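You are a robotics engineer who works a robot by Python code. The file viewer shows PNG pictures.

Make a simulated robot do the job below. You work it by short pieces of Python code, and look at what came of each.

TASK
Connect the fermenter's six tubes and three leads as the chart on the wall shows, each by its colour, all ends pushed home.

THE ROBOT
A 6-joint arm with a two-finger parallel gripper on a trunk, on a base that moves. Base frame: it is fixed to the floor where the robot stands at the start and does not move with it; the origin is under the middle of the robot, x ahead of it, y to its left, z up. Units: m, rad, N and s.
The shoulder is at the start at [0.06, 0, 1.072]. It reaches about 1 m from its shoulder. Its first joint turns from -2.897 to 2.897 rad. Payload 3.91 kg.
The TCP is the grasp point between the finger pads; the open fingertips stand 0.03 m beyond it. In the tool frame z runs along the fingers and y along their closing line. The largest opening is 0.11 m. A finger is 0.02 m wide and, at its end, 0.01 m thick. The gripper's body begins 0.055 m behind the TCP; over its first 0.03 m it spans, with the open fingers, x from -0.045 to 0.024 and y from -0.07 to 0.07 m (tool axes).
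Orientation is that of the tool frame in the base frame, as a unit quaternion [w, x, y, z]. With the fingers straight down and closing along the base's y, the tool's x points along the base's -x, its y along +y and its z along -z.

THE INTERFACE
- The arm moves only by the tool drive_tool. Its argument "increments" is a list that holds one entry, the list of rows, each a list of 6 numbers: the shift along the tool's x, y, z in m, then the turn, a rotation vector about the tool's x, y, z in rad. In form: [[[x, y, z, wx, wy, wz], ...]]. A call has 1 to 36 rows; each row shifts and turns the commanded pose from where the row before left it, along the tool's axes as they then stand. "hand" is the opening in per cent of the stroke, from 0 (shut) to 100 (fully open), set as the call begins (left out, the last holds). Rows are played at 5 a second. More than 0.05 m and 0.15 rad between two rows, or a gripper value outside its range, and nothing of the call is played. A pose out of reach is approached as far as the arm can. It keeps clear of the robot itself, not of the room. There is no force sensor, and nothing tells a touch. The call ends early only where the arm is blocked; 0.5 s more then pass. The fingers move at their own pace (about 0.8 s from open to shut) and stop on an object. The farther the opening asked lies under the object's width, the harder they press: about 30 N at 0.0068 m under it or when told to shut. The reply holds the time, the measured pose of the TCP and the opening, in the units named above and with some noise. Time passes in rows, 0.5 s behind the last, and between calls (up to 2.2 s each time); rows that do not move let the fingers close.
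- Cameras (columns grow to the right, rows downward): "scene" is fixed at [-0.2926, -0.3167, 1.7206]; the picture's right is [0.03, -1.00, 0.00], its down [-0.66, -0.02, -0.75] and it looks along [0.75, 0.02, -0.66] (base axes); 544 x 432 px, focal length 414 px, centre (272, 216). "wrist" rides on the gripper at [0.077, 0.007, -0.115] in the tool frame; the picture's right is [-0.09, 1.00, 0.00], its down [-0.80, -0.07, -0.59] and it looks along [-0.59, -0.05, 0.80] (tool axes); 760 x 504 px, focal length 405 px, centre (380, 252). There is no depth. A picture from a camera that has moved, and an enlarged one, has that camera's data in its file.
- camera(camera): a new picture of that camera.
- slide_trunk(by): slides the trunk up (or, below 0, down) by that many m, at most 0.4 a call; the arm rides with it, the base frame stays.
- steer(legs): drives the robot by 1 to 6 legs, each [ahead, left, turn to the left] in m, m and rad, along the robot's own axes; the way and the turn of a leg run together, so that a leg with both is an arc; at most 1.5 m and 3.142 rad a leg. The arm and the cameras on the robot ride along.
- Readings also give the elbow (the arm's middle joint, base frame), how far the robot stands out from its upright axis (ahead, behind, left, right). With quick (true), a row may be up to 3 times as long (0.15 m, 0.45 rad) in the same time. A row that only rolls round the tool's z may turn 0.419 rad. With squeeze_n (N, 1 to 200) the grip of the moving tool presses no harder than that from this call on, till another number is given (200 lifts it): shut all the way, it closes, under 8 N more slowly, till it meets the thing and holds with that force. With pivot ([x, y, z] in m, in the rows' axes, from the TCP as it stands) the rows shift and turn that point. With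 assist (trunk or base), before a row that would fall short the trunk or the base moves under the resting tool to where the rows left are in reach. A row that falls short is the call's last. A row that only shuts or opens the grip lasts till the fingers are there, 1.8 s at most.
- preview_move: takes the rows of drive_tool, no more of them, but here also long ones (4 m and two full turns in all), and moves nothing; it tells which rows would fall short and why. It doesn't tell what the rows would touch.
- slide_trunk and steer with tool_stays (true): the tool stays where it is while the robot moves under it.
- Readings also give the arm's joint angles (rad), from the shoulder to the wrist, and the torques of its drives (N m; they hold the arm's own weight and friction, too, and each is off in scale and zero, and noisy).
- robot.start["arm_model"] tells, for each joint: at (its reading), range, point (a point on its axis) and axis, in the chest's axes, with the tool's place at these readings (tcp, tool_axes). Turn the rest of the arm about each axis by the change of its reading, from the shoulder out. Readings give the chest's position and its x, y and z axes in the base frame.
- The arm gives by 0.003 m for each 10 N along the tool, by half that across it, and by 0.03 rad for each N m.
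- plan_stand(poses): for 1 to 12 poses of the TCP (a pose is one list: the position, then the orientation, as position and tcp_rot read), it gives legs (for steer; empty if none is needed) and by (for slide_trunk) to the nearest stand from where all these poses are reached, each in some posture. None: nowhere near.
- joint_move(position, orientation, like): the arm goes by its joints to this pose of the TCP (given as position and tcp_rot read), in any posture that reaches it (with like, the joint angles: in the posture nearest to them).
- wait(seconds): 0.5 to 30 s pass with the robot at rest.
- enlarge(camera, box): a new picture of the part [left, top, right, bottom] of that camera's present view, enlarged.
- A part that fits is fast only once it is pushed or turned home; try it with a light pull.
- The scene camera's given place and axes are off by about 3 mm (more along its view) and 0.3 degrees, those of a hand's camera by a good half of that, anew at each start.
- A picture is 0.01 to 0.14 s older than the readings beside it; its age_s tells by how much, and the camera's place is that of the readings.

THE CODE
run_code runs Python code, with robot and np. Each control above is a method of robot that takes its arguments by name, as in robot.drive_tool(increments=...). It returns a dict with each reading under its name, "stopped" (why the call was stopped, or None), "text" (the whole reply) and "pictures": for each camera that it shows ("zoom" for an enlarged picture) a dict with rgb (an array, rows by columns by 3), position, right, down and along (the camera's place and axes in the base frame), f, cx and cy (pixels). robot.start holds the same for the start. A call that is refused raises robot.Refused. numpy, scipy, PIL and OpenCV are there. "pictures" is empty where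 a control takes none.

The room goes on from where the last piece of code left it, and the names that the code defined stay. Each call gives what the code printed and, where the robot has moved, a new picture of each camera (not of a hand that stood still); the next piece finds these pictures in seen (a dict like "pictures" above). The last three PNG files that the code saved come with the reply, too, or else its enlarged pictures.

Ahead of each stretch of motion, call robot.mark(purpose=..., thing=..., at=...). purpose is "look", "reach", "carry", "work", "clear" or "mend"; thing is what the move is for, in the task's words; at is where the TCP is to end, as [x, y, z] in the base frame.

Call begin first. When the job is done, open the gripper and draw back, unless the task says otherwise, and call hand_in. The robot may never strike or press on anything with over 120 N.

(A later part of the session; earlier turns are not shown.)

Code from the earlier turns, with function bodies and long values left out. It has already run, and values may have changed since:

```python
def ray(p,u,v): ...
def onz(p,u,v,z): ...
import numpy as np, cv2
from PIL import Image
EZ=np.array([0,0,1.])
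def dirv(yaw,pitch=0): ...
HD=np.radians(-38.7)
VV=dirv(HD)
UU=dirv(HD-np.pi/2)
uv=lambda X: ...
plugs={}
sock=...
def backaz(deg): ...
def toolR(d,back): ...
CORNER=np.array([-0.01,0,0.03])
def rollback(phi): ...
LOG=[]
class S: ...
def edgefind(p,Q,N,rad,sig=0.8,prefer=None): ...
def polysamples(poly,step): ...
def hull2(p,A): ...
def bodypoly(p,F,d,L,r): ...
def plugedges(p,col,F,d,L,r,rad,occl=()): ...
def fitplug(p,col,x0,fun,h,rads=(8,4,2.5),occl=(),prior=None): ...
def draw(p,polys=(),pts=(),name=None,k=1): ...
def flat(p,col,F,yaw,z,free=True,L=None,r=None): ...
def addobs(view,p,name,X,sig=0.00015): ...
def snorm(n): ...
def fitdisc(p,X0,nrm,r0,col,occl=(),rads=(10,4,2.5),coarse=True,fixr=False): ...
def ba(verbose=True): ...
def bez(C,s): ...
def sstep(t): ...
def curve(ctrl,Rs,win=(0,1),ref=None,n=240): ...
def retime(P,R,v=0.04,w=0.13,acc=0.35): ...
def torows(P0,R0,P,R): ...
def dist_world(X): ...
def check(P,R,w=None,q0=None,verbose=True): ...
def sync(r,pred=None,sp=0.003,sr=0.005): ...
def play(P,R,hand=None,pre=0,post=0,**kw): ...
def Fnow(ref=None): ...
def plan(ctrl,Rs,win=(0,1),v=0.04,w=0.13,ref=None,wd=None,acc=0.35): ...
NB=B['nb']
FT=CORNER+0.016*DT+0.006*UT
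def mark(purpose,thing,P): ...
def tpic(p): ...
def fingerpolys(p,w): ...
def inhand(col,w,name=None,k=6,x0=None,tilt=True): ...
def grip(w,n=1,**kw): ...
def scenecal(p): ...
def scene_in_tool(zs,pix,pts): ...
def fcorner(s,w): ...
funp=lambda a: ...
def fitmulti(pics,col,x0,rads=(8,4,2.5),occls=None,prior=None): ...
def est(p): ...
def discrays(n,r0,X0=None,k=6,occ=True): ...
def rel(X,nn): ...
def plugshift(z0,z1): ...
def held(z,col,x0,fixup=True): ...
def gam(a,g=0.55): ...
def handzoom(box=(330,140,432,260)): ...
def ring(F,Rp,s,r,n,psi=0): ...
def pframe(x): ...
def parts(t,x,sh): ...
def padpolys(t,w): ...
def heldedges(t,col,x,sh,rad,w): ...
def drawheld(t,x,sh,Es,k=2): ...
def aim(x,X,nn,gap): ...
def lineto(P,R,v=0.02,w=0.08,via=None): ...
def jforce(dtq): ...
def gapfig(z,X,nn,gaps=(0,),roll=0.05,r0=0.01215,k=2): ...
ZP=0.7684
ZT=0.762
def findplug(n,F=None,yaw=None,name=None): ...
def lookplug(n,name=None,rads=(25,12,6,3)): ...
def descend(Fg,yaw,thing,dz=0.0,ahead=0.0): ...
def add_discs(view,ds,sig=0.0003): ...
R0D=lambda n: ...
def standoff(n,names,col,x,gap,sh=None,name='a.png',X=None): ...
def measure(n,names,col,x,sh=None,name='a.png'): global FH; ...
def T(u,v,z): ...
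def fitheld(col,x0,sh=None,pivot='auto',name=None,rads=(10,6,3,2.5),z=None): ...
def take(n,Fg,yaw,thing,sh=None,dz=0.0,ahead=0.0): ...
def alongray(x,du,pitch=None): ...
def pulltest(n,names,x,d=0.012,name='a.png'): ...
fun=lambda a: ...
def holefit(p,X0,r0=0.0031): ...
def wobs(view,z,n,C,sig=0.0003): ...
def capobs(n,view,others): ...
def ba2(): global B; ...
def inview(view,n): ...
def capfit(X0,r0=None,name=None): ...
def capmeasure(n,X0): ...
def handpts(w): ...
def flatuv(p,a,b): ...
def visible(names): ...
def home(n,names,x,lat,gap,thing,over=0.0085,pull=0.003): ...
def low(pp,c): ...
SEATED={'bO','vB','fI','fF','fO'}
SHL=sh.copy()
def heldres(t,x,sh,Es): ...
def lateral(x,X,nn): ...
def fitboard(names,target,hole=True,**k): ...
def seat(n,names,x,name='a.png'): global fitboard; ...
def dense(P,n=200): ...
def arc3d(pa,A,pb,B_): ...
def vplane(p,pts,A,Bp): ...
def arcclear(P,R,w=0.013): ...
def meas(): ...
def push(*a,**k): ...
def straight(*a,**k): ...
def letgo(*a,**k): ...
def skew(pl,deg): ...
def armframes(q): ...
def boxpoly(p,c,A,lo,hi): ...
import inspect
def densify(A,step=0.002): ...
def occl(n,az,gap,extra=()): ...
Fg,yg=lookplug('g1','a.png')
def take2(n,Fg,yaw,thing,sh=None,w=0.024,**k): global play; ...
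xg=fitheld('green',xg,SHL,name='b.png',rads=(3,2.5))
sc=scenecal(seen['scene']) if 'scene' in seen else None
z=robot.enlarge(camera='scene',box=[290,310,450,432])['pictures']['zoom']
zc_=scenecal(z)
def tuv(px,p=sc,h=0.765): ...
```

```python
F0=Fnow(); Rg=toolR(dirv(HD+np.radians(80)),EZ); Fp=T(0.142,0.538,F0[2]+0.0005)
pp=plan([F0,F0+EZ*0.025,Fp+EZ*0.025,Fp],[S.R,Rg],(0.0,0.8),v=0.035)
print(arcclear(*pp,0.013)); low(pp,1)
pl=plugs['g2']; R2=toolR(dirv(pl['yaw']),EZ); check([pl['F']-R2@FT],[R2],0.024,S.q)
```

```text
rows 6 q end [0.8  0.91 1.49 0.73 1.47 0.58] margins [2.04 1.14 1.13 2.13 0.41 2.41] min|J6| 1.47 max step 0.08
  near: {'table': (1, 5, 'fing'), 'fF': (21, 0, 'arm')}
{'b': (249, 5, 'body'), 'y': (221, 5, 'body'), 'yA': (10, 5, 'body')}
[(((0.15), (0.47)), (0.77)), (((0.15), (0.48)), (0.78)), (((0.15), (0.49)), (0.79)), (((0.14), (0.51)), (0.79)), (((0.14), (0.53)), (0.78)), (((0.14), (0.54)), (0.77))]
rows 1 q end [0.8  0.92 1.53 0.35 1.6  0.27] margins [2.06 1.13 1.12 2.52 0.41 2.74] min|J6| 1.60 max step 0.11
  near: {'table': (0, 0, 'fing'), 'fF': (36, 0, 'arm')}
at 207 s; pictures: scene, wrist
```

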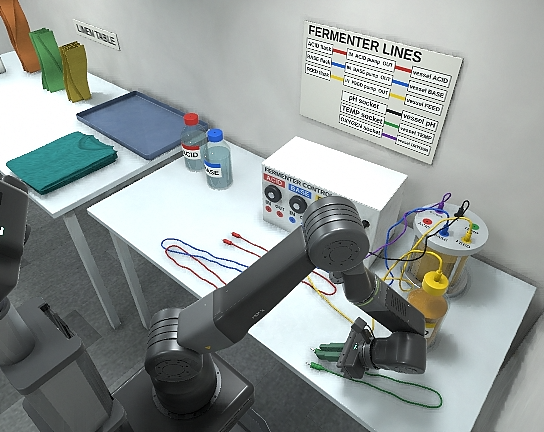

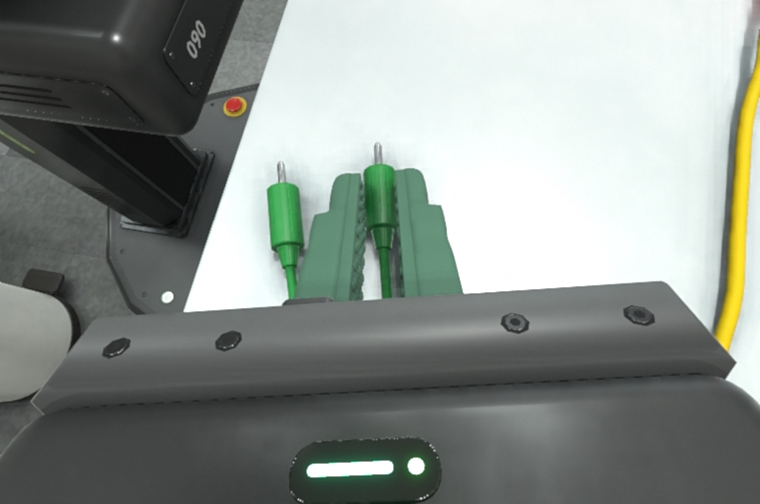

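```python
mark('carry','green lead: lay its inner end away from the table edge, so it is not pushed off when the other end is carried',pp[0][-1])
r=play(*pp)
r=grip(0.024)
F0=Fnow()
pl=plugs['g2']; Rg=toolR(dirv(pl['yaw']),EZ); Fh=pl['F']+np.array([0,0,0.035])
pp=plan([F0,F0+EZ*0.05,Fh+EZ*0.02+0.02*VV,Fh],[S.R,Rg],(0.3,1.0),v=0.04)
print(arcclear(*pp,0.024))
```

```text
t=208.6 w=0.0120 read-pred mm [0.9 1.3 0.8] cam-pred [ 0.5  1.4 -0.2] rot mrad [-0.6  1.8  0.8] [-0.2  2.2  0. ] q [0.8  0.91 1.49 0.73 1.47 0.59]
  t=209.3 w=0.0238 read-pred mm [ 0.7  0.9 -0. ] cam-pred [0.7 1.  0.6] rot mrad [1.1 1.6 0.7] [2.1 0.2 0. ] q [0.8  0.91 1.49 0.73 1.47 0.59]
rows 7 q end [0.8  0.85 1.53 0.35 1.66 0.29] margins [2.03 1.18 1.12 2.14 0.33 2.41] min|J6| 1.48 max step 0.09
  near: {'table': (14, 0, 'fing'), 'fF': (34, 0, 'arm')}
{'b': (253, 0, 'body'), 'y': (223, 0, 'body'), 'yA': (13, 0, 'body')}
at 209 s; pictures: scene, wrist
```

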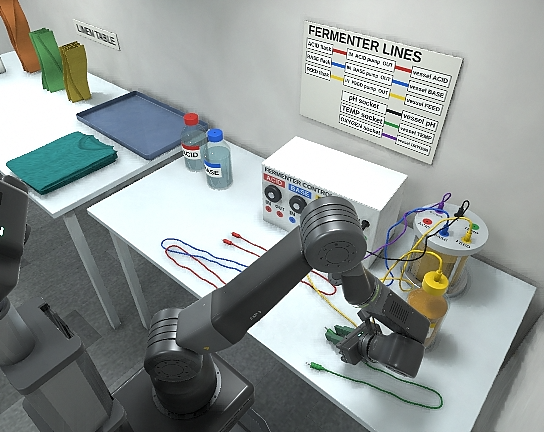

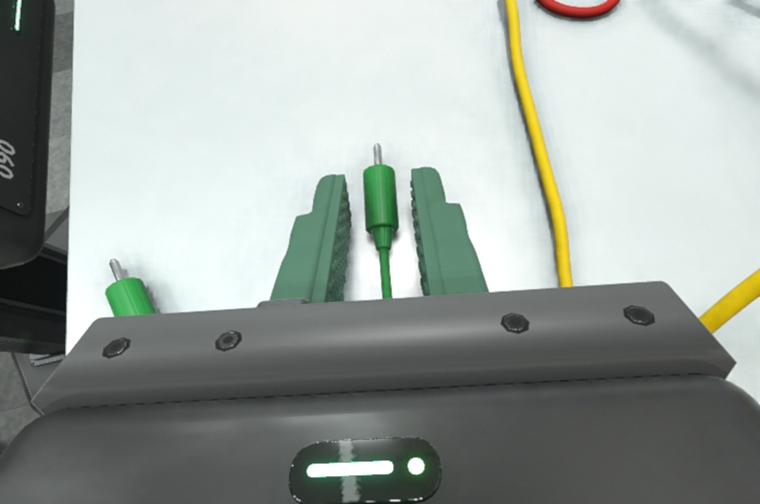

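```python
plugs['g1']['F']=Fp.copy(); plugs['g1']['F'][2]=ZP; plugs['g1']['yaw']=HD+np.radians(80)
mark('reach','edge-side plug of the green lead',pl['F']-Rg@FT)
r=play(*pp)
Fg,yg=lookplug('g2','c.png')
print(Fg,yg,uv(Fg), (Fg-pl['F'])*1000)
assert np.linalg.norm(Fg-pl['F'])<0.006 and abs(yg-pl['yaw'])<0.06
xg=take('g2',Fg,yg,'edge-side plug of the green lead',SHL)
xg=fitheld('green',xg,SHL,rads=(3,2.5))
```

```text
t=211.2 w=0.0238 read-pred mm [-0.4 -1.   0.7] cam-pred [ 0.6 -0.3 -0.2] rot mrad [ 0.9  4.7 -2.4] [ 2.4  2.6 -3. ] q [0.8  0.86 1.52 0.35 1.67 0.3 ]
g2 wrist-scene [ 0.8 -2.2] -0.1 fit 0.39 n 223 L,r [25.21  6.53]
[ 0.2333 -0.3957  0.7684] 1.2354935375683758 [0.163  0.4295] [ 0.786  -2.1773  0.    ]
rows 4 q end [0.8  0.93 1.52 0.35 1.6  0.27] margins [2.06 1.13 1.12 2.51 0.35 2.71] min|J6| 1.60 max step 0.03
  near: {'table': (0, 3, 'fing'), 'fF': (35, 3, 'arm')}
  t=212.2 w=0.0238 read-pred mm [ 0.5 -1.2 -0.3] cam-pred [ 0.5 -0.3 -1. ] rot mrad [3.9 3.6 1.1] [1.4 2.3 1. ] q [0.8  0.93 1.52 0.35 1.61 0.27]
  down at [ 0.2336 -0.3961  0.7681] tq [  0.11 -21.67  -3.97  -0.29   0.84   0.12]
  held: ahead 0.10 side -0.43 up 0.77 yaw -5 pitch 11 roll -126 | tip up 0.92 pivot up 0.54 bias -0.29 res 0.54
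  t=213.0 w=0.0117 read-pred mm [-0.2  0.7 -1.2] cam-pred [-0.6  0.1 -0.1] rot mrad [ 3.5 -5.9  1.1] [ 3.3 -8.  -1. ] q [0.8  0.93 1.52 0.35 1.61 0.27]
  held: ahead -0.79 side -0.06 up 0.52 yaw -4 pitch -19 roll -7 | tip up 0.26 pivot up 0.91 bias -0.60 res 0.48
  held: ahead -0.73 side -0.07 up 0.40 yaw -5 pitch -20 roll -6 | tip up 0.13 pivot up 0.82 bias -0.56 res 0.45
at 213 s; pictures: scene, wrist, c.png, a.png
```

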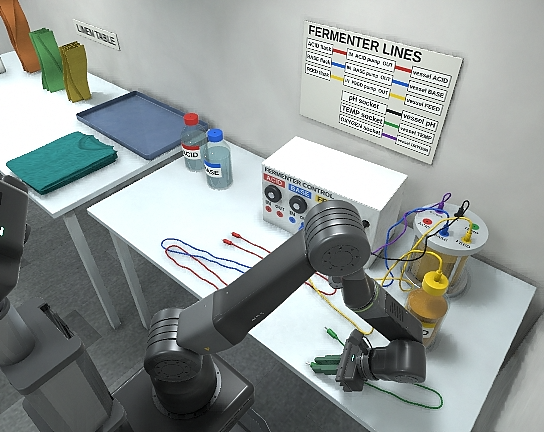

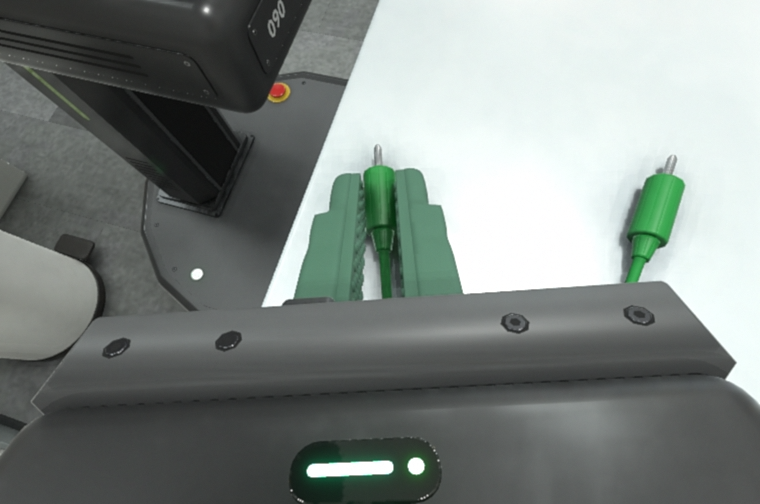

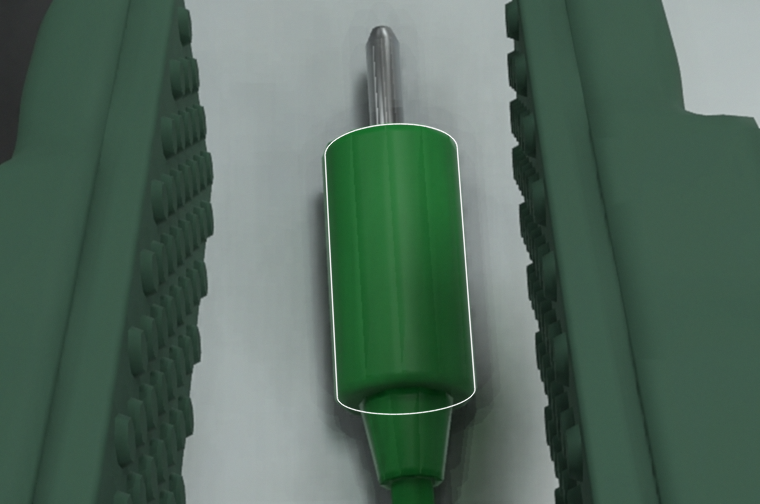

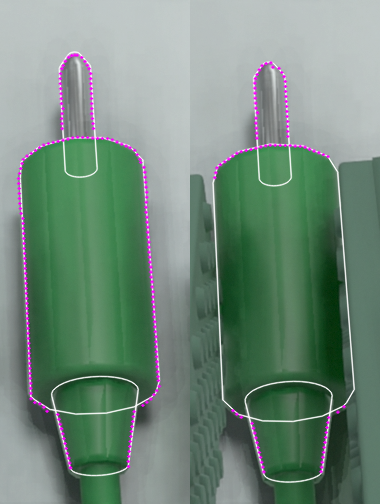

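```python
for ro in (0,25,35,45,60):
    Rb=toolR(NB,rollback(ro)); P=sock['TE']-Rb@FT
    print(ro); check([P-NB*0.055,P],[Rb,Rb],0.028,np.array([0.3,0.45,1.6,1.25,0.37,1.63]))
z=robot.enlarge(camera='scene',box=[335,195,445,282])['pictures']['zoom']; zb_=scenecal(z)
Image.fromarray(z['rgb']).save('a.png')
```

```text
0
rows 2 q end [0.31 0.56 1.64 1.51 0.33 1.39] margins [2.47 1.5  0.87 1.24 1.62 1.61] min|J6| 0.33 max step 0.41
  near: {'unit': (5, 1, 'fing')}
25
rows 2 q end [ 0.34  0.58  1.8   2.71  0.29 -0.17] margins [2.46 1.48 0.71 0.16 1.65 2.83] min|J6| 0.29 max step 1.77
  near: {'unit': (5, 1, 'fing'), 'pumps': (49, 1, 'body')}
35
rows 2 q end [ 0.3   0.61  1.89  3.12  0.44 -0.69] margins [ 2.5   1.45  0.63 -0.25  1.5   2.31] min|J6| 0.44 max step 2.26
  near: {'unit': (5, 1, 'fing'), 'pumps': (48, 1, 'body')}
45
rows 2 q end [ 0.26  0.65  1.94  3.32  0.61 -0.99] margins [ 2.55  1.41  0.57 -0.46  1.33  2.01] min|J6| 0.61 max step 2.56
  near: {'unit': (5, 1, 'fing'), 'pumps': (48, 1, 'body')}
60
rows 2 q end [ 0.19  0.72  1.98  3.47  0.86 -1.27] margins [ 2.61  1.34  0.53 -0.61  1.06  1.73] min|J6| 0.86 max step 2.85
  near: {'unit': (5, 1, 'fing'), 'pumps': (48, 1, 'cam')}
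at 213 s; pictures: a.png
```

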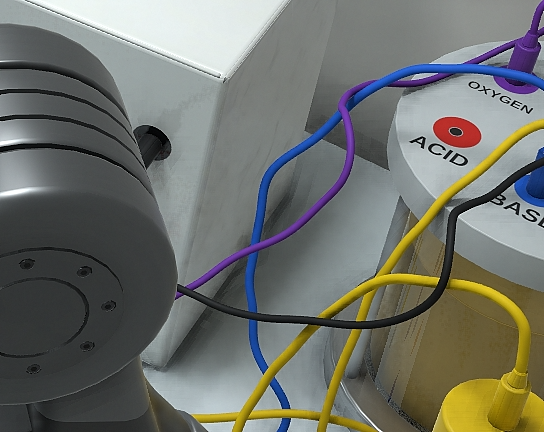

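```python
Rb=toolR(NB,rollback(20)); Fb=sock['TE']-NB*0.055
F0=Fnow()
pp=plan([F0,F0+np.array([0,0,0.07])-0.01*UU,T(0.07,0.52,0.90),Fb-NB*0.09-0.02*UU,Fb],[S.R,Rb],(0.08,0.85),v=0.038)
low(pp,2); print(arcclear(*pp,0.013))
```

```text
rows 19 q end [0.4  0.49 1.89 2.37 0.31 0.19] margins [1.97 1.16 0.57 0.49 0.39 2.33] min|J6| 0.31 max step 0.35
  near: {'table': (12, 0, 'fing'), 'fF': (34, 0, 'arm')}
[(((0.16), (0.43)), (0.78)), (((0.14), (0.45)), (0.81)), (((0.13), (0.47)), (0.83)), (((0.12), (0.49)), (0.85)), (((0.11), (0.52)), (0.86)), (((0.1), (0.55)), (0.87)), (((0.09), (0.58)), (0.88)), (((0.08), (0.63)), (0.88)), (((0.07), (0.7)), (0.88)), (((0.08), (0.74)), (0.88))]
{'b': (92, 18, 'fing'), 'y': (131, 18, 'fing'), 'yA': (68, 1, 'body')}
at 213 s; pictures: scene, wrist
```

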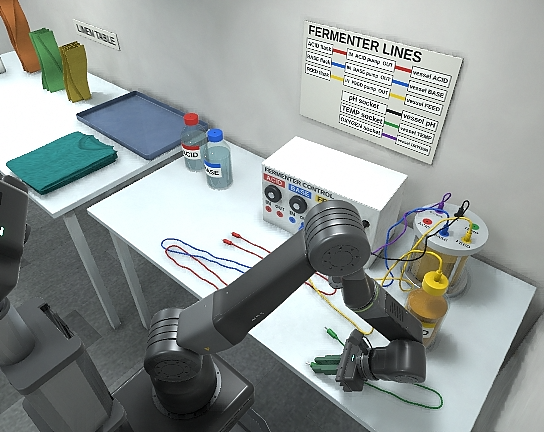

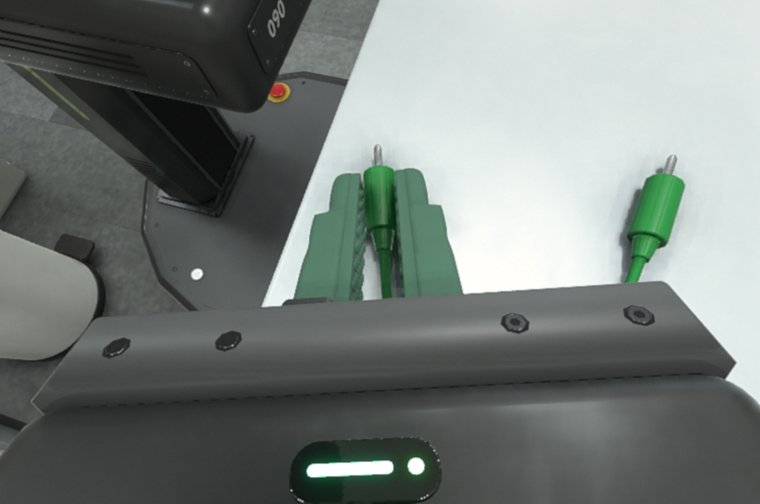

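```python
mark('carry','green lead plug to the TEMP socket',pp[0][-1])
r=play(*pp)
xh=fitheld('green',xg,SHL,name='b.png')
FH=pframe(xh)[0]
X,_=fitboard([],'TE'); print(X-sock['TE'])
```

```text
t=217.3 w=0.0117 read-pred mm [0.7 0.5 0.1] cam-pred [-0.1  0.9 -0.5] rot mrad [-2.5 -3.1  1.6] [-0.5 -1.8  0.2] q [0.4  0.49 1.88 2.35 0.31 0.21]
  held: ahead -1.19 side 0.08 up 1.42 yaw -3 pitch -18 roll -32 | tip up 1.18 pivot up 1.79 bias 0.18 res 0.15
  board ['fI', 'fO', 'TE', 'OX'] shift [-1.   0.1 -0.7] rot [ 3.  3. -1.] rms 0.15
  ring off side -0.01 up -0.38 r 2.60 n 60 res 0.03
[-0.0011  0.     -0.0011]
at 217 s; pictures: scene, wrist, b.png
```

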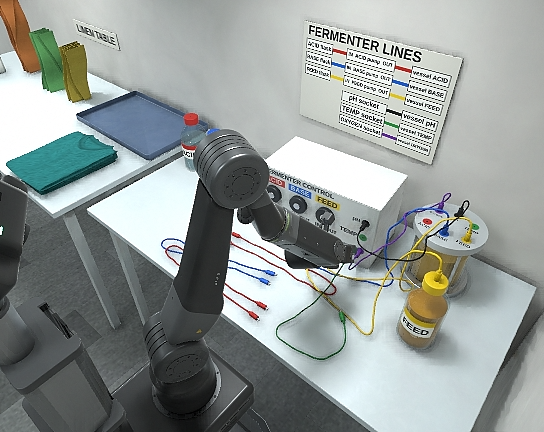

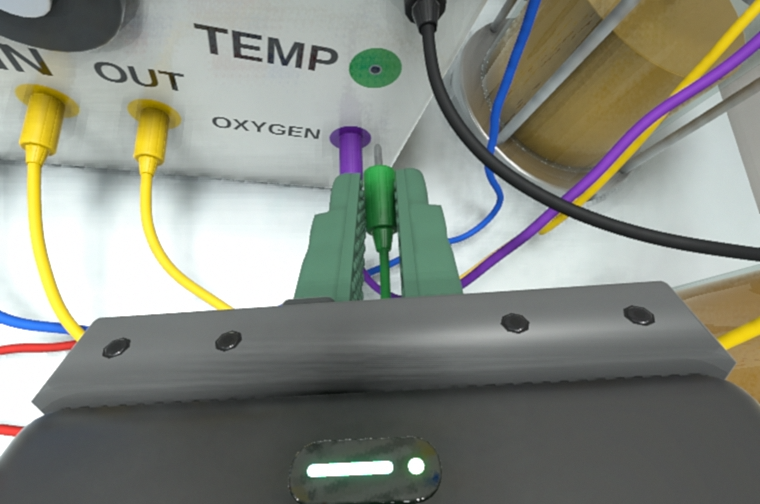

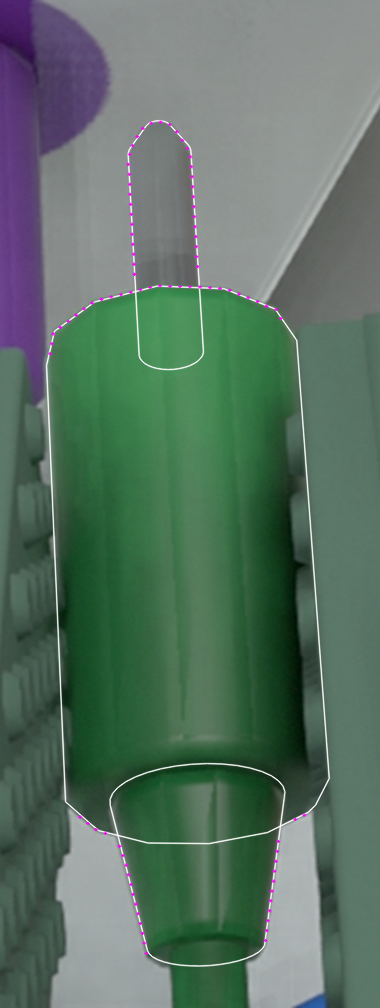

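```python
print(S.piv)
xh=alongray(xh,-0.0006); FH=pframe(xh)[0]
xm,X,lat,gap=standoff('TE',[],'green',xh,0.0185,SHL,X=X)
print(xm,lat,gap)
```

```text
0.0006273574719054872
rows 4 q end [0.36 0.55 1.8  2.41 0.29 0.17] margins [2.47 1.51 0.78 0.45 1.7  2.82] min|J6| 0.29 max step 0.03
  near: {'unit': (23, 3, 'fing')}
  t=218.5 w=0.0117 read-pred mm [-0.8  0.2  1.5] cam-pred [-1.1  0.2  0.5] rot mrad [ 2.2  2.5 -1.5] [ 1.7  3.2 -3.7] q [0.36 0.55 1.8  2.4  0.28 0.19]
  held: ahead -1.14 side 0.06 up 1.39 yaw -4 pitch -17 roll -16 | tip up 1.15 pivot up 1.75 bias -0.04 res 0.17
  board ['fI', 'fO', 'pH', 'TE'] shift [-1.   0.7  0. ] rot [2. 1. 1.] rms 0.14
  ring off side -0.03 up -0.51 r 2.58 n 60 res 0.04
  tip off: side -0.65 up -0.19  gap 19.03  tilt 2 mrad tq [  0.52 -16.08  -6.43   0.84   0.93   0.14]
[-0.0011  0.0001  0.0014 -0.0042 -0.017  -0.0164] [ 0.0003  0.0005 -0.0004] 0.019029430448826372
at 218 s; pictures: scene, wrist, a.png
```

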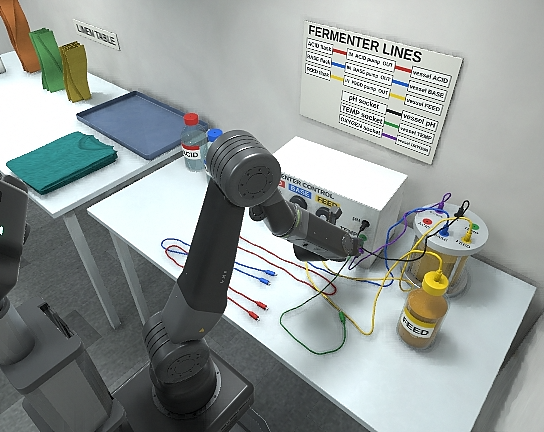

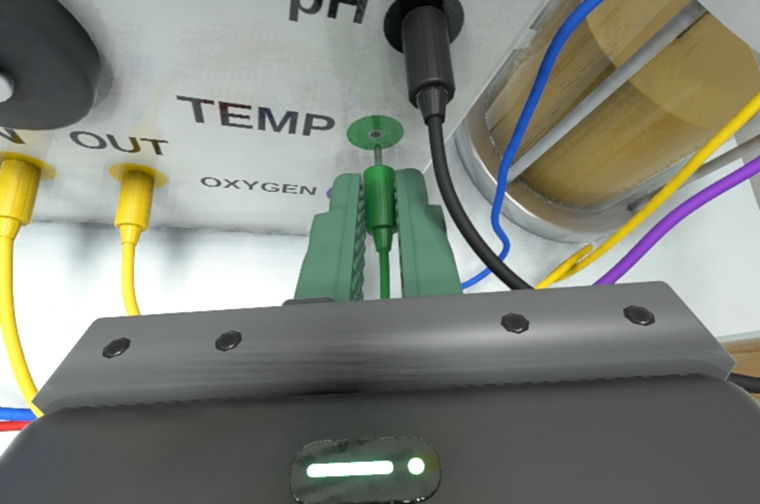

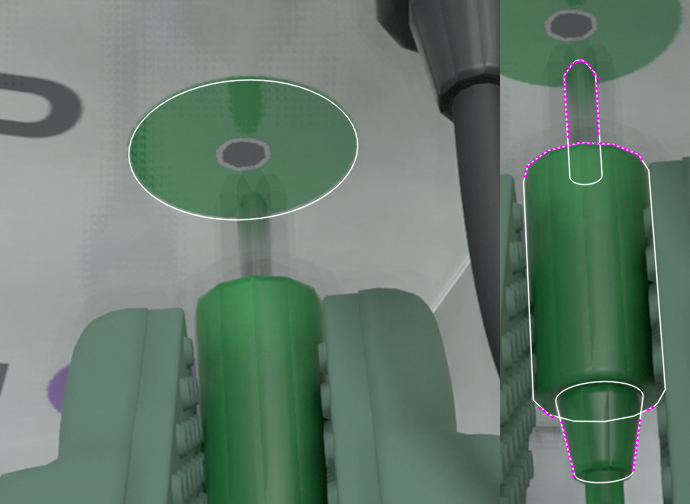

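```python
xh=alongray(xm,-0.0006); lat,gap=lateral(xh,X,snorm('TE')); print(lat,gap)
ok=home('TE',[],xh,lat,gap,'green lead plug in the TEMP socket',over=0.008)
print(ok)
```

```text
[0.0004 0.0006 0.0002] 0.018679250259256663
  t=220.5 w=0.0117 read-pred mm [-5.5  4.4  1.6] cam-pred [-6.1  5.7  0.5] rot mrad [ 4.6 12.6 -7.4] [ 5.9 10.9 -7.2] q [0.34 0.57 1.74 2.39 0.23 0.22]
  board ['fI', 'fO', 'pH', 'TE'] shift [-0.1  0.7 -0.1] rot [2. 3. 1.] rms 0.13
  unslipped gap 0.61 side 0.04 up -0.39 | force along 20.1 [ 17.  -10.6  -2.4]
  t=221.4 w=0.0117 read-pred mm [ 9.5 -7.   0.1] cam-pred [ 7.3 -6.  -0.6] rot mrad [ -7.3 -12.6   3.7] [ -8.7 -11.8   3.5] q [0.35 0.57 1.76 2.41 0.26 0.19]
  board ['fI', 'fO', 'pH', 'TE'] shift [-1.   0.5  0.1] rot [ 2.  2. -1.] rms 0.13
  unslipped gap 0.79 side 0.02 up -0.42 | force along -3.4 [-2.2  3.  -1.1]
  hand moved back 1.0 mm
True
at 221 s; pictures: scene, wrist, a.png
```

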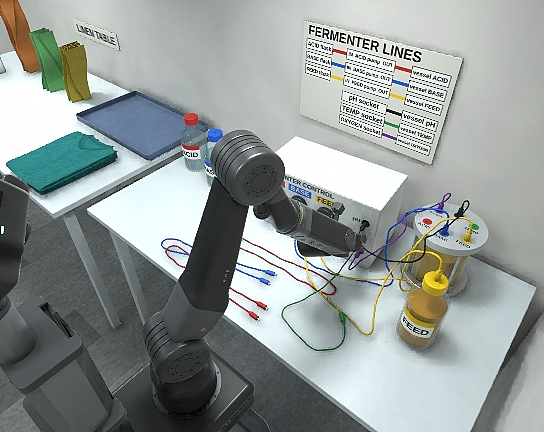

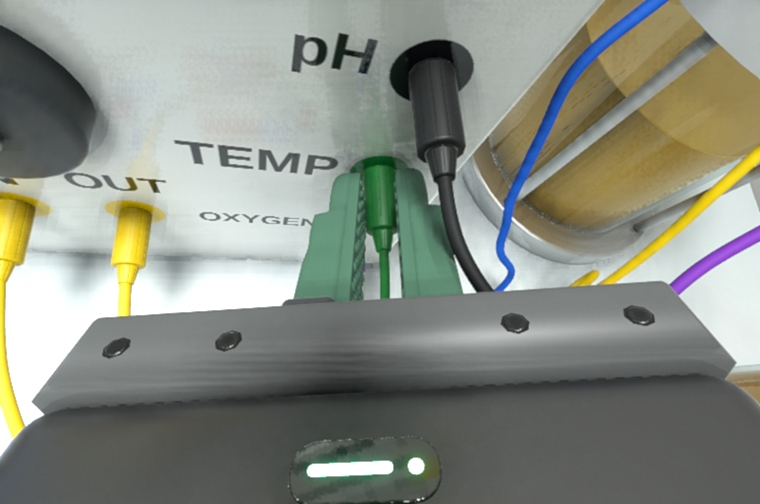

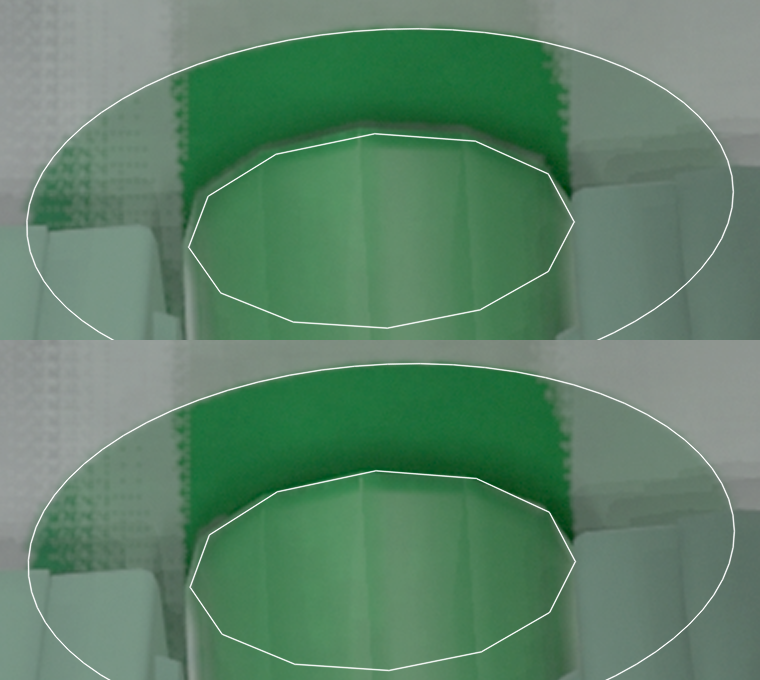

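```python
SEATED.add('TE')
z=robot.enlarge(camera='scene',box=[270,250,410,361])['pictures']['zoom']; zs=z
Image.fromarray(z['rgb']).save('a.png')
z=robot.enlarge(camera='scene',box=[305,285,385,348])['pictures']['zoom']; zs2=z
Image.fromarray(z['rgb']).save('b.png')
```

```text
at 221 s; pictures: a.png, b.png
```

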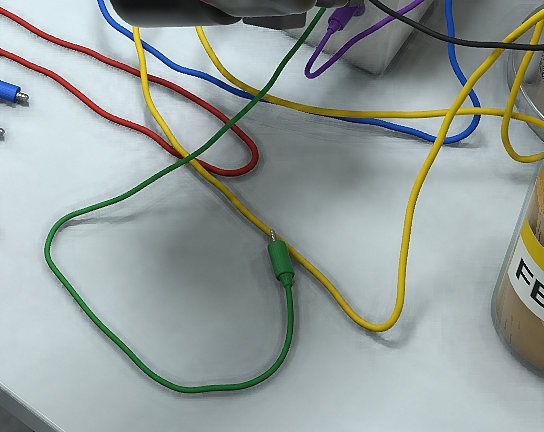

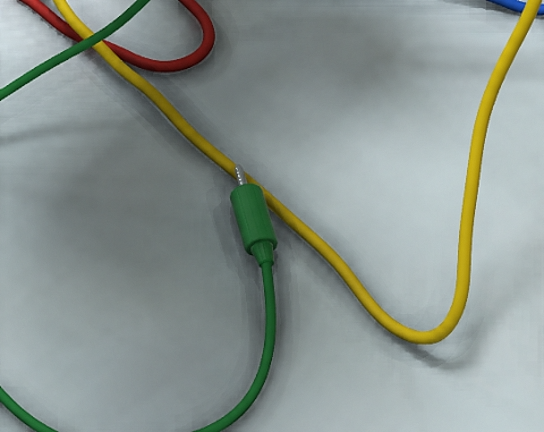

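```python
F,y=flatuv(scenecal(zs2),(244,190),(262,247))
findplug('g1',F,y,name='a.png')
pl=plugs['g1']; print(uv(pl['F']),np.degrees(pl['yaw']-HD))
pc=scenecal(zs2); d=dirv(pl['yaw']); rt=np.cross(d,EZ)
for px in [(160,105),(200,147),(240,175),(275,205),(310,240),(345,275),(385,325),(425,338)]:
    Xy=onz(pc,*px,ZT+0.0025); print(px,np.round(uv(Xy),3),'fwd %.1f right %.1f'%((Xy-pl['F'])@d*1000,(Xy-pl['F'])@rt*1000))
Rg=toolR(d,EZ)
print('corner',CORNER,'FT',FT,'rel',(Rg@(CORNER-FT))@d,(Rg@(CORNER-FT))[2])
for dg in (0,10,20):
    Rg=toolR(dirv(pl['yaw']+np.radians(dg)),EZ); P=pl['F']-Rg@FT
    check([P-d*0.028,P],[Rg,Rg],0.022,np.array([0.8,0.9,1.5,0.8,1.4,0.6])); print(arcclear([P-d*0.028,P],[Rg,Rg],0.022))
```

```text
uv [0.1333 0.6053] yaw 9.6 (table 48.3)
g1 moved [ 56.2 -35.9] -33.0 uv [0.1348 0.6043] yaw 8.3 fit 0.09 0.19
[0.1348 0.6043] 47.03147066849299
(160, 105) [0.082 0.621] fwd 50.3 right -24.0
(200, 147) [0.106 0.614] fwd 27.4 right -12.2
(240, 175) [0.127 0.613] fwd 11.8 right 0.8
(275, 205) [0.146 0.61 ] fwd -4.1 right 11.4
(310, 240) [0.165 0.605] fwd -22.1 right 21.2
(345, 275) [0.185 0.6  ] fwd -39.7 right 30.8
(385, 325) [0.209 0.59 ] fwd -63.7 right 40.3
(425, 338) [0.224 0.595] fwd -71.2 right 54.1
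corner [-0.01  0.    0.03] FT [0.0041 0.     0.0397] rel -0.016 -0.005999999999999998
rows 2 q end [0.82 0.83 1.66 1.12 1.13 0.73] margins [1.98 1.22 1.   1.74 0.84 2.27] min|J6| 1.13 max step 0.28
  near: {'table': (0, 0, 'fing')}
{'b': (212, 1, 'fing'), 'y': (204, 1, 'body'), 'yA': (-2, 1, 'body')}
rows 2 q end [0.79 0.87 1.56 1.01 1.24 0.74] margins [2.02 1.19 1.09 1.86 0.73 2.26] min|J6| 1.24 max step 0.17
  near: {'table': (0, 0, 'fing'), 'fF': (40, 1, 'arm')}
{'b': (209, 1, 'fing'), 'y': (189, 1, 'body'), 'yA': (-15, 1, 'body')}
rows 2 q end [0.76 0.91 1.47 0.9  1.35 0.73] margins [2.05 1.15 1.18 1.96 0.62 2.28] min|J6| 1.35 max step 0.10
  near: {'table': (0, 0, 'fing'), 'fF': (9, 1, 'arm')}
{'b': (204, 1, 'body'), 'y': (174, 1, 'body'), 'yA': (-21, 1, 'body')}
at 221 s; pictures: a.png
```

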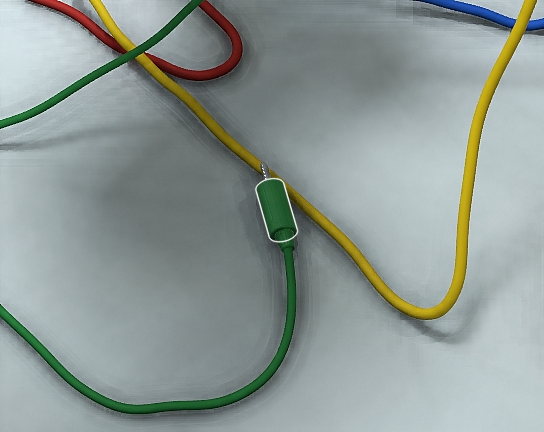

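```python
letgo('green lead plug in the TEMP socket',0.06)
findplug('g1',name='a.png'); pl=plugs['g1']; d=dirv(pl['yaw'])
F0=Fnow(); print(uv(F0),F0)
Rg=toolR(d,EZ); Fh=pl['F']+np.array([0,0,0.035])-d*0.012
pp=plan([F0,F0-S.R[:,2]*0.03-NB*0.05,T(0.11,0.55,0.93),Fh+np.array([0,0,0.05])-d*0.015,Fh],[S.R,Rg],(0.1,0.9),v=0.04)
low(pp,2); print(arcclear(*pp,0.022))
```

```text
t=223.1 w=0.0282 read-pred mm [-1.   0.7  0.4] cam-pred [-2.3  0.9 -0.5] rot mrad [ 1.2 -1.9  3.2] [0.5 0.  1.3] q [0.35 0.41 1.86 2.22 0.22 0.39]
g1 moved [0. 0.] 0.3 uv [0.1348 0.6043] yaw 8.6 fit 0.08 0.26
[0.0665 0.7382] [ 0.5345 -0.5134  0.9116]
rows 11 q end [0.83 0.75 1.65 1.08 1.18 0.81] margins [2.02 1.31 0.7  0.67 0.79 2.02] min|J6| 0.23 max step 0.34
  near: {'table': (35, 10, 'fing')}
[(((0.07), (0.73)), (0.91)), (((0.08), (0.67)), (0.92)), (((0.1), (0.62)), (0.91)), (((0.12), (0.59)), (0.88)), (((0.14), (0.59)), (0.83)), (((0.14), (0.6)), (0.8))]
{'b': (106, 0, 'fing'), 'y': (146, 0, 'fing'), 'yA': (-1, 10, 'body')}
at 223 s; pictures: scene, wrist, a.png
```

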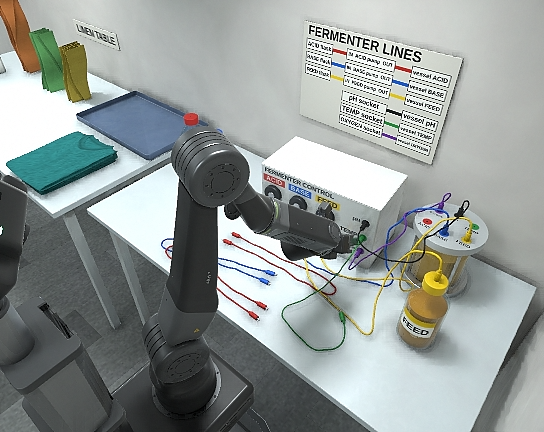

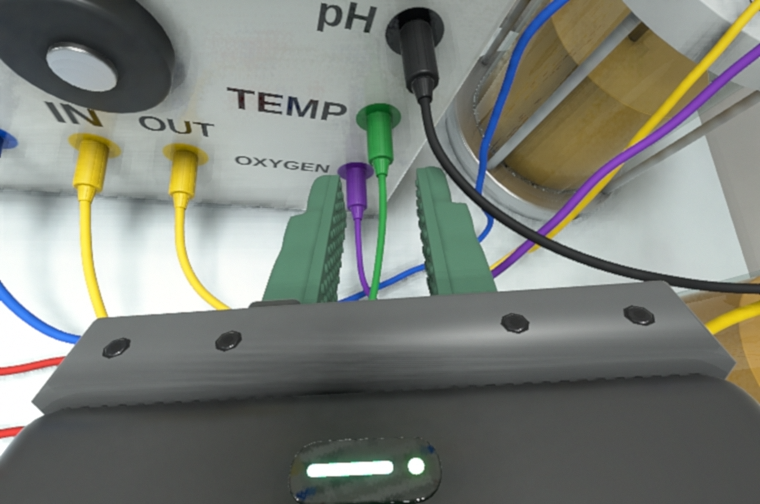

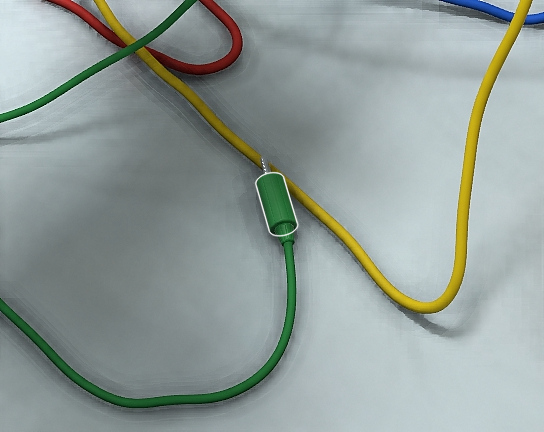

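```python
mark('reach','free plug of the green lead',pl['F']-Rg@FT)
r=play(*pp,hand=0.020)
Fg,yg=lookplug('g1','a.png')
print(Fg,yg,uv(Fg))
```

```text
t=225.7 w=0.0200 read-pred mm [ 0.5 -0.2 -0.7] cam-pred [ 0.1  0.3 -0.6] rot mrad [0.  1.3 5.8] [-0.1 -1.   7.4] q [0.84 0.76 1.65 1.07 1.19 0.8 ]
g1 wrist-scene [ 0.1 -1.9] -0.1 fit 0.37 n 219 L,r [25.34  6.58]
[ 0.3875 -0.4849  0.7684] 0.14853944349574597 [0.1362 0.6056]
at 226 s; pictures: scene, wrist, a.png
```

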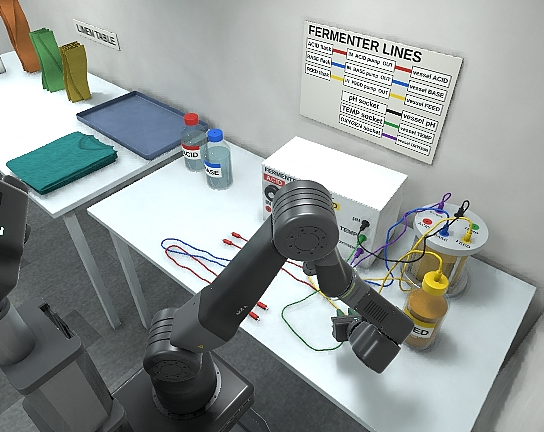

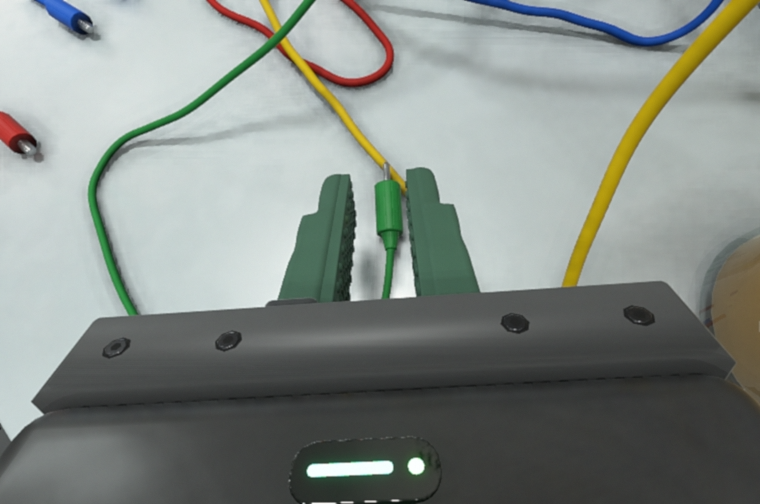

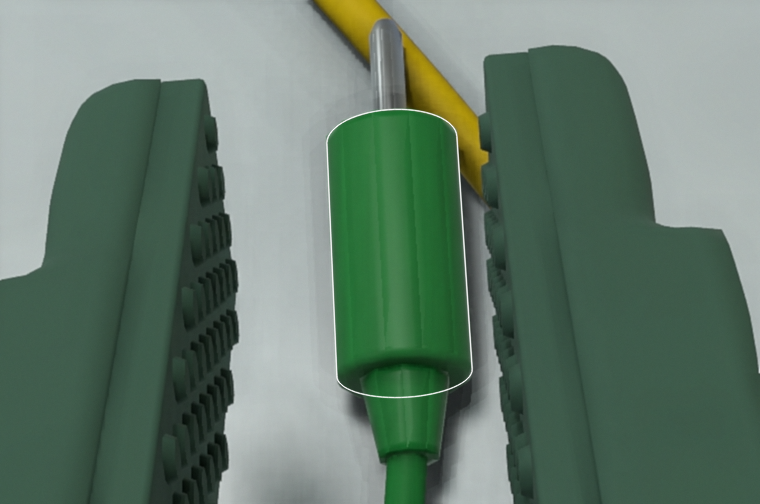

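```python
import dis,io
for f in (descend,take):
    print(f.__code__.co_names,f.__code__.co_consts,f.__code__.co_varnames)
d=dirv(yg); Rg=toolR(d,EZ); F0=Fnow()
ppS=plan([F0,F0-0.012*d-0.025*EZ,Fg-0.04*d-0.002*EZ,Fg-0.022*d,Fg-0.008*d,Fg],[S.R,Rg],(0,0.5),v=0.014)
for P,R in zip(*ppS):
    F=P+R@FT-Fg; print(np.round([F@d*1000,F@np.cross(d,EZ)*1000,F[2]*1000],1))
```

```text
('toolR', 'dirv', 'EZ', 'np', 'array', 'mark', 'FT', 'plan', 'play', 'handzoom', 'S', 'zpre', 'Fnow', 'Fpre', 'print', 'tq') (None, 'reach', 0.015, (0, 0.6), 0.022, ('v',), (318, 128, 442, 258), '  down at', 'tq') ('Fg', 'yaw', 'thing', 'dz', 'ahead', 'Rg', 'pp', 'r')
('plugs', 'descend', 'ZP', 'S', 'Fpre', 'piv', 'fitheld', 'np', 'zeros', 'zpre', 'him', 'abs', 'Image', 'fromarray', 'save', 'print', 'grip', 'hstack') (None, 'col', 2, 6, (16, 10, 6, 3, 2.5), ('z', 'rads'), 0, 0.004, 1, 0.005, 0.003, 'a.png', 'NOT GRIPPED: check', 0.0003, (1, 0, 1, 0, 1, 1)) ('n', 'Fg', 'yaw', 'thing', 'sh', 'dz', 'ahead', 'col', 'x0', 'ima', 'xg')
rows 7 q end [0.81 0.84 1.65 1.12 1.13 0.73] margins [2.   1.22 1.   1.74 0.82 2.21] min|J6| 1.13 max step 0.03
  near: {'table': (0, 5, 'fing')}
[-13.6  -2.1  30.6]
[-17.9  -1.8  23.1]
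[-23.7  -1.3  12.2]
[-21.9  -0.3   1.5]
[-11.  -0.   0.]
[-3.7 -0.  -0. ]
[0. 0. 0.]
at 226 s; pictures: scene, wrist
```

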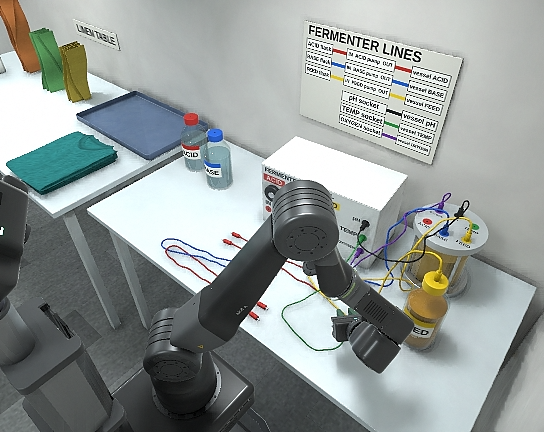

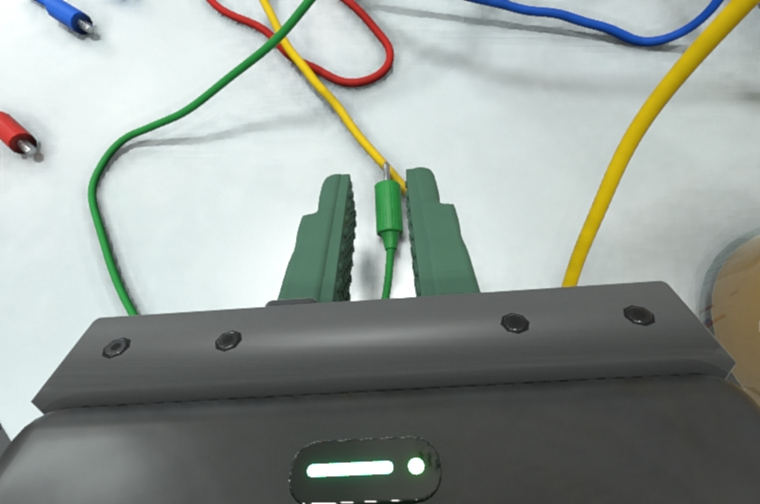

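```python
def take3(n,Fg,yaw,thing,sh,pp_):
    global plan
    p0=plan
    plan=lambda *a,**k: pp_
    try: return take(n,Fg,yaw,thing,sh)
    finally: plan=p0
Ps=[p+np.array([0,0,0.0003]) for p in ppS[0]]
Ps=np.array(Ps) if isinstance(ppS[0],np.ndarray) else Ps
xg=take3('g1',Fg,yg,'free plug of the green lead',SHL,(Ps,ppS[1]))
print(xg)
```

```text
t=227.3 w=0.0200 read-pred mm [-0.8 -1.3  0.9] cam-pred [-1.5 -0.1  0.2] rot mrad [1.  1.3 1. ] [ 0.8 -1.1 -1.2] q [0.82 0.83 1.65 1.12 1.14 0.74]
  down at [ 0.3868 -0.4853  0.769 ] tq [  0.08 -19.74  -4.14   0.5    0.63   0.12]
  held: ahead 0.67 side -0.64 up -0.04 yaw -5 pitch 1 roll -237 | tip up -0.03 pivot up -0.07 bias 0.34 res 0.42
  t=228.1 w=0.0118 read-pred mm [-0.4 -0.9  1. ] cam-pred [-0.9  0.2  0.3] rot mrad [ 1.8 -1.3 -0.7] [ 1.6 -1.3 -1.3] q [0.82 0.83 1.65 1.12 1.14 0.74]
  held: ahead 0.68 side 0.03 up -0.35 yaw 1 pitch -12 roll -271 | tip up -0.52 pivot up -0.09 bias -0.17 res 0.21
[ 0.0007  0.     -0.0003  0.0006 -0.0125 -0.2713]
at 228 s; pictures: scene, wrist, a.png
```

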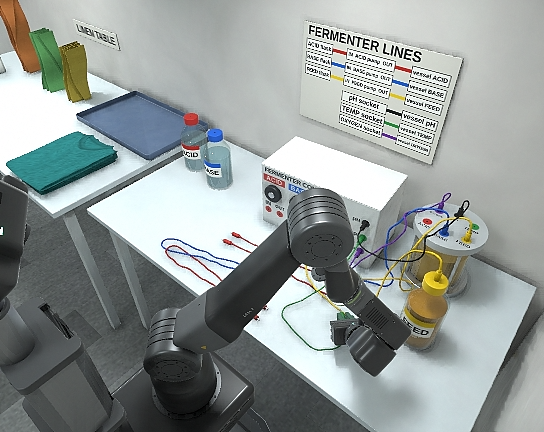

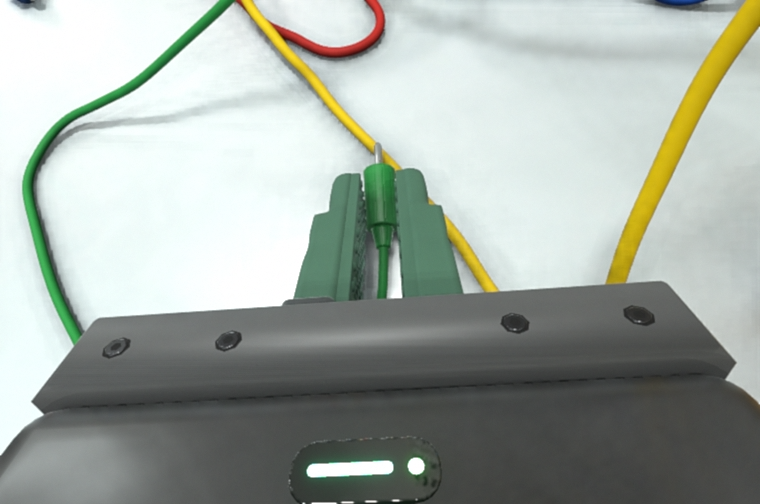

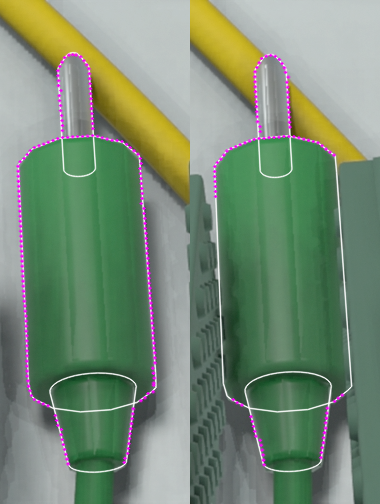

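```python
print(type(LOG),len(LOG), [type(x) for x in LOG[-2:]])
try:
    print(LOG[-1].keys() if isinstance(LOG[-1],dict) else str(LOG[-1])[:300])
except Exception as e: print(e)
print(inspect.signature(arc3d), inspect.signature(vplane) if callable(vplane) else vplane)
z=robot.enlarge(camera='scene',box=[395,180,495,259])['pictures']['zoom']; zl=z
Image.fromarray(cv2.resize(z['rgb'],None,fx=2,fy=2,interpolation=cv2.INTER_CUBIC)).save('a.png')
for az in (-150,-135,-120,-106,-95,-85,-75):
    Rv=toolR(-EZ,backaz(az)); P=sock['vT']-Rv@FT
    print(az); check([P,P+np.array([0,0,0.06])],[Rv,Rv],0.028,np.array([0.3,0.9,0.6,0.0,1.1,0.0])); print(arcclear([P,P+np.array([0,0,0.05])],[Rv,Rv],0.028),[tuple(int(v) for v in occl('vT',az,g)) for g in (0.06,0.0185,0.0)])
```

```text
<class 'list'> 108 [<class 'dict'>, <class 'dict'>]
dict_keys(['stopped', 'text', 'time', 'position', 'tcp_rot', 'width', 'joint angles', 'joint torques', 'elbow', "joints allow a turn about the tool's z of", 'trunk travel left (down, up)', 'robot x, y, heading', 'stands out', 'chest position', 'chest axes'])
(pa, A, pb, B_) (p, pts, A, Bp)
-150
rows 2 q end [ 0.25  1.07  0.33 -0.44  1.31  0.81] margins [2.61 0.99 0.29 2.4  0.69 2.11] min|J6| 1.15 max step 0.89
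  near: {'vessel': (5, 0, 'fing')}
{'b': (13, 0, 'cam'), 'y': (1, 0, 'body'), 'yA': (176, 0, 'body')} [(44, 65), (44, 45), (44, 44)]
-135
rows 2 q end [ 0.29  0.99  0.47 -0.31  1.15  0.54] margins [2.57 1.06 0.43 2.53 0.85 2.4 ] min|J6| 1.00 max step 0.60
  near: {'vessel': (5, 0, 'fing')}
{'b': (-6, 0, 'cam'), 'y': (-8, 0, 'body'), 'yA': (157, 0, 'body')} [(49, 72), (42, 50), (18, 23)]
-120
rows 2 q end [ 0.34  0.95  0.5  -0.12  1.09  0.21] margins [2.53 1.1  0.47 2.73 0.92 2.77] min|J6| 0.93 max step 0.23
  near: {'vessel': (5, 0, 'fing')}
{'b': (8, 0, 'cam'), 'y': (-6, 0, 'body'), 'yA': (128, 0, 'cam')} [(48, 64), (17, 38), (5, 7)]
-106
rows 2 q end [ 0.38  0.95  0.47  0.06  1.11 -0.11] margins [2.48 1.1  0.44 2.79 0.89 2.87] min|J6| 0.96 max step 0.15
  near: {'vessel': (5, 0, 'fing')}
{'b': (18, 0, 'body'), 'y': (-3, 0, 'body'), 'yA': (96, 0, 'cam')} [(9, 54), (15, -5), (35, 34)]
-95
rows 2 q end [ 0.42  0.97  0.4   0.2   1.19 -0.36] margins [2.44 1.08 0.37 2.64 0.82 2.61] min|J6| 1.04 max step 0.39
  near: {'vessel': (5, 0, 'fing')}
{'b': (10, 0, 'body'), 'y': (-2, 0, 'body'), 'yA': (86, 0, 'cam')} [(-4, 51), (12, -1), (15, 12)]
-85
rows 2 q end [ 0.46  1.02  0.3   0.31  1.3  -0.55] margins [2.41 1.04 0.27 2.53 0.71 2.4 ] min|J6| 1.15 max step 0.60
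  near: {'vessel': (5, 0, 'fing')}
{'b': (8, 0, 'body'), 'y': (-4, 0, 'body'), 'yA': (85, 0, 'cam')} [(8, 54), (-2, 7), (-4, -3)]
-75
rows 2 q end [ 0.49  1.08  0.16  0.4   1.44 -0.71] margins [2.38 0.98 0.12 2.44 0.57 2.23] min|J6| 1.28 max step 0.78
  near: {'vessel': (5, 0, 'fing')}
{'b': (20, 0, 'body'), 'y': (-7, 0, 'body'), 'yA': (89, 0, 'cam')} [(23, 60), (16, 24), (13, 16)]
at 228 s; pictures: a.png
```

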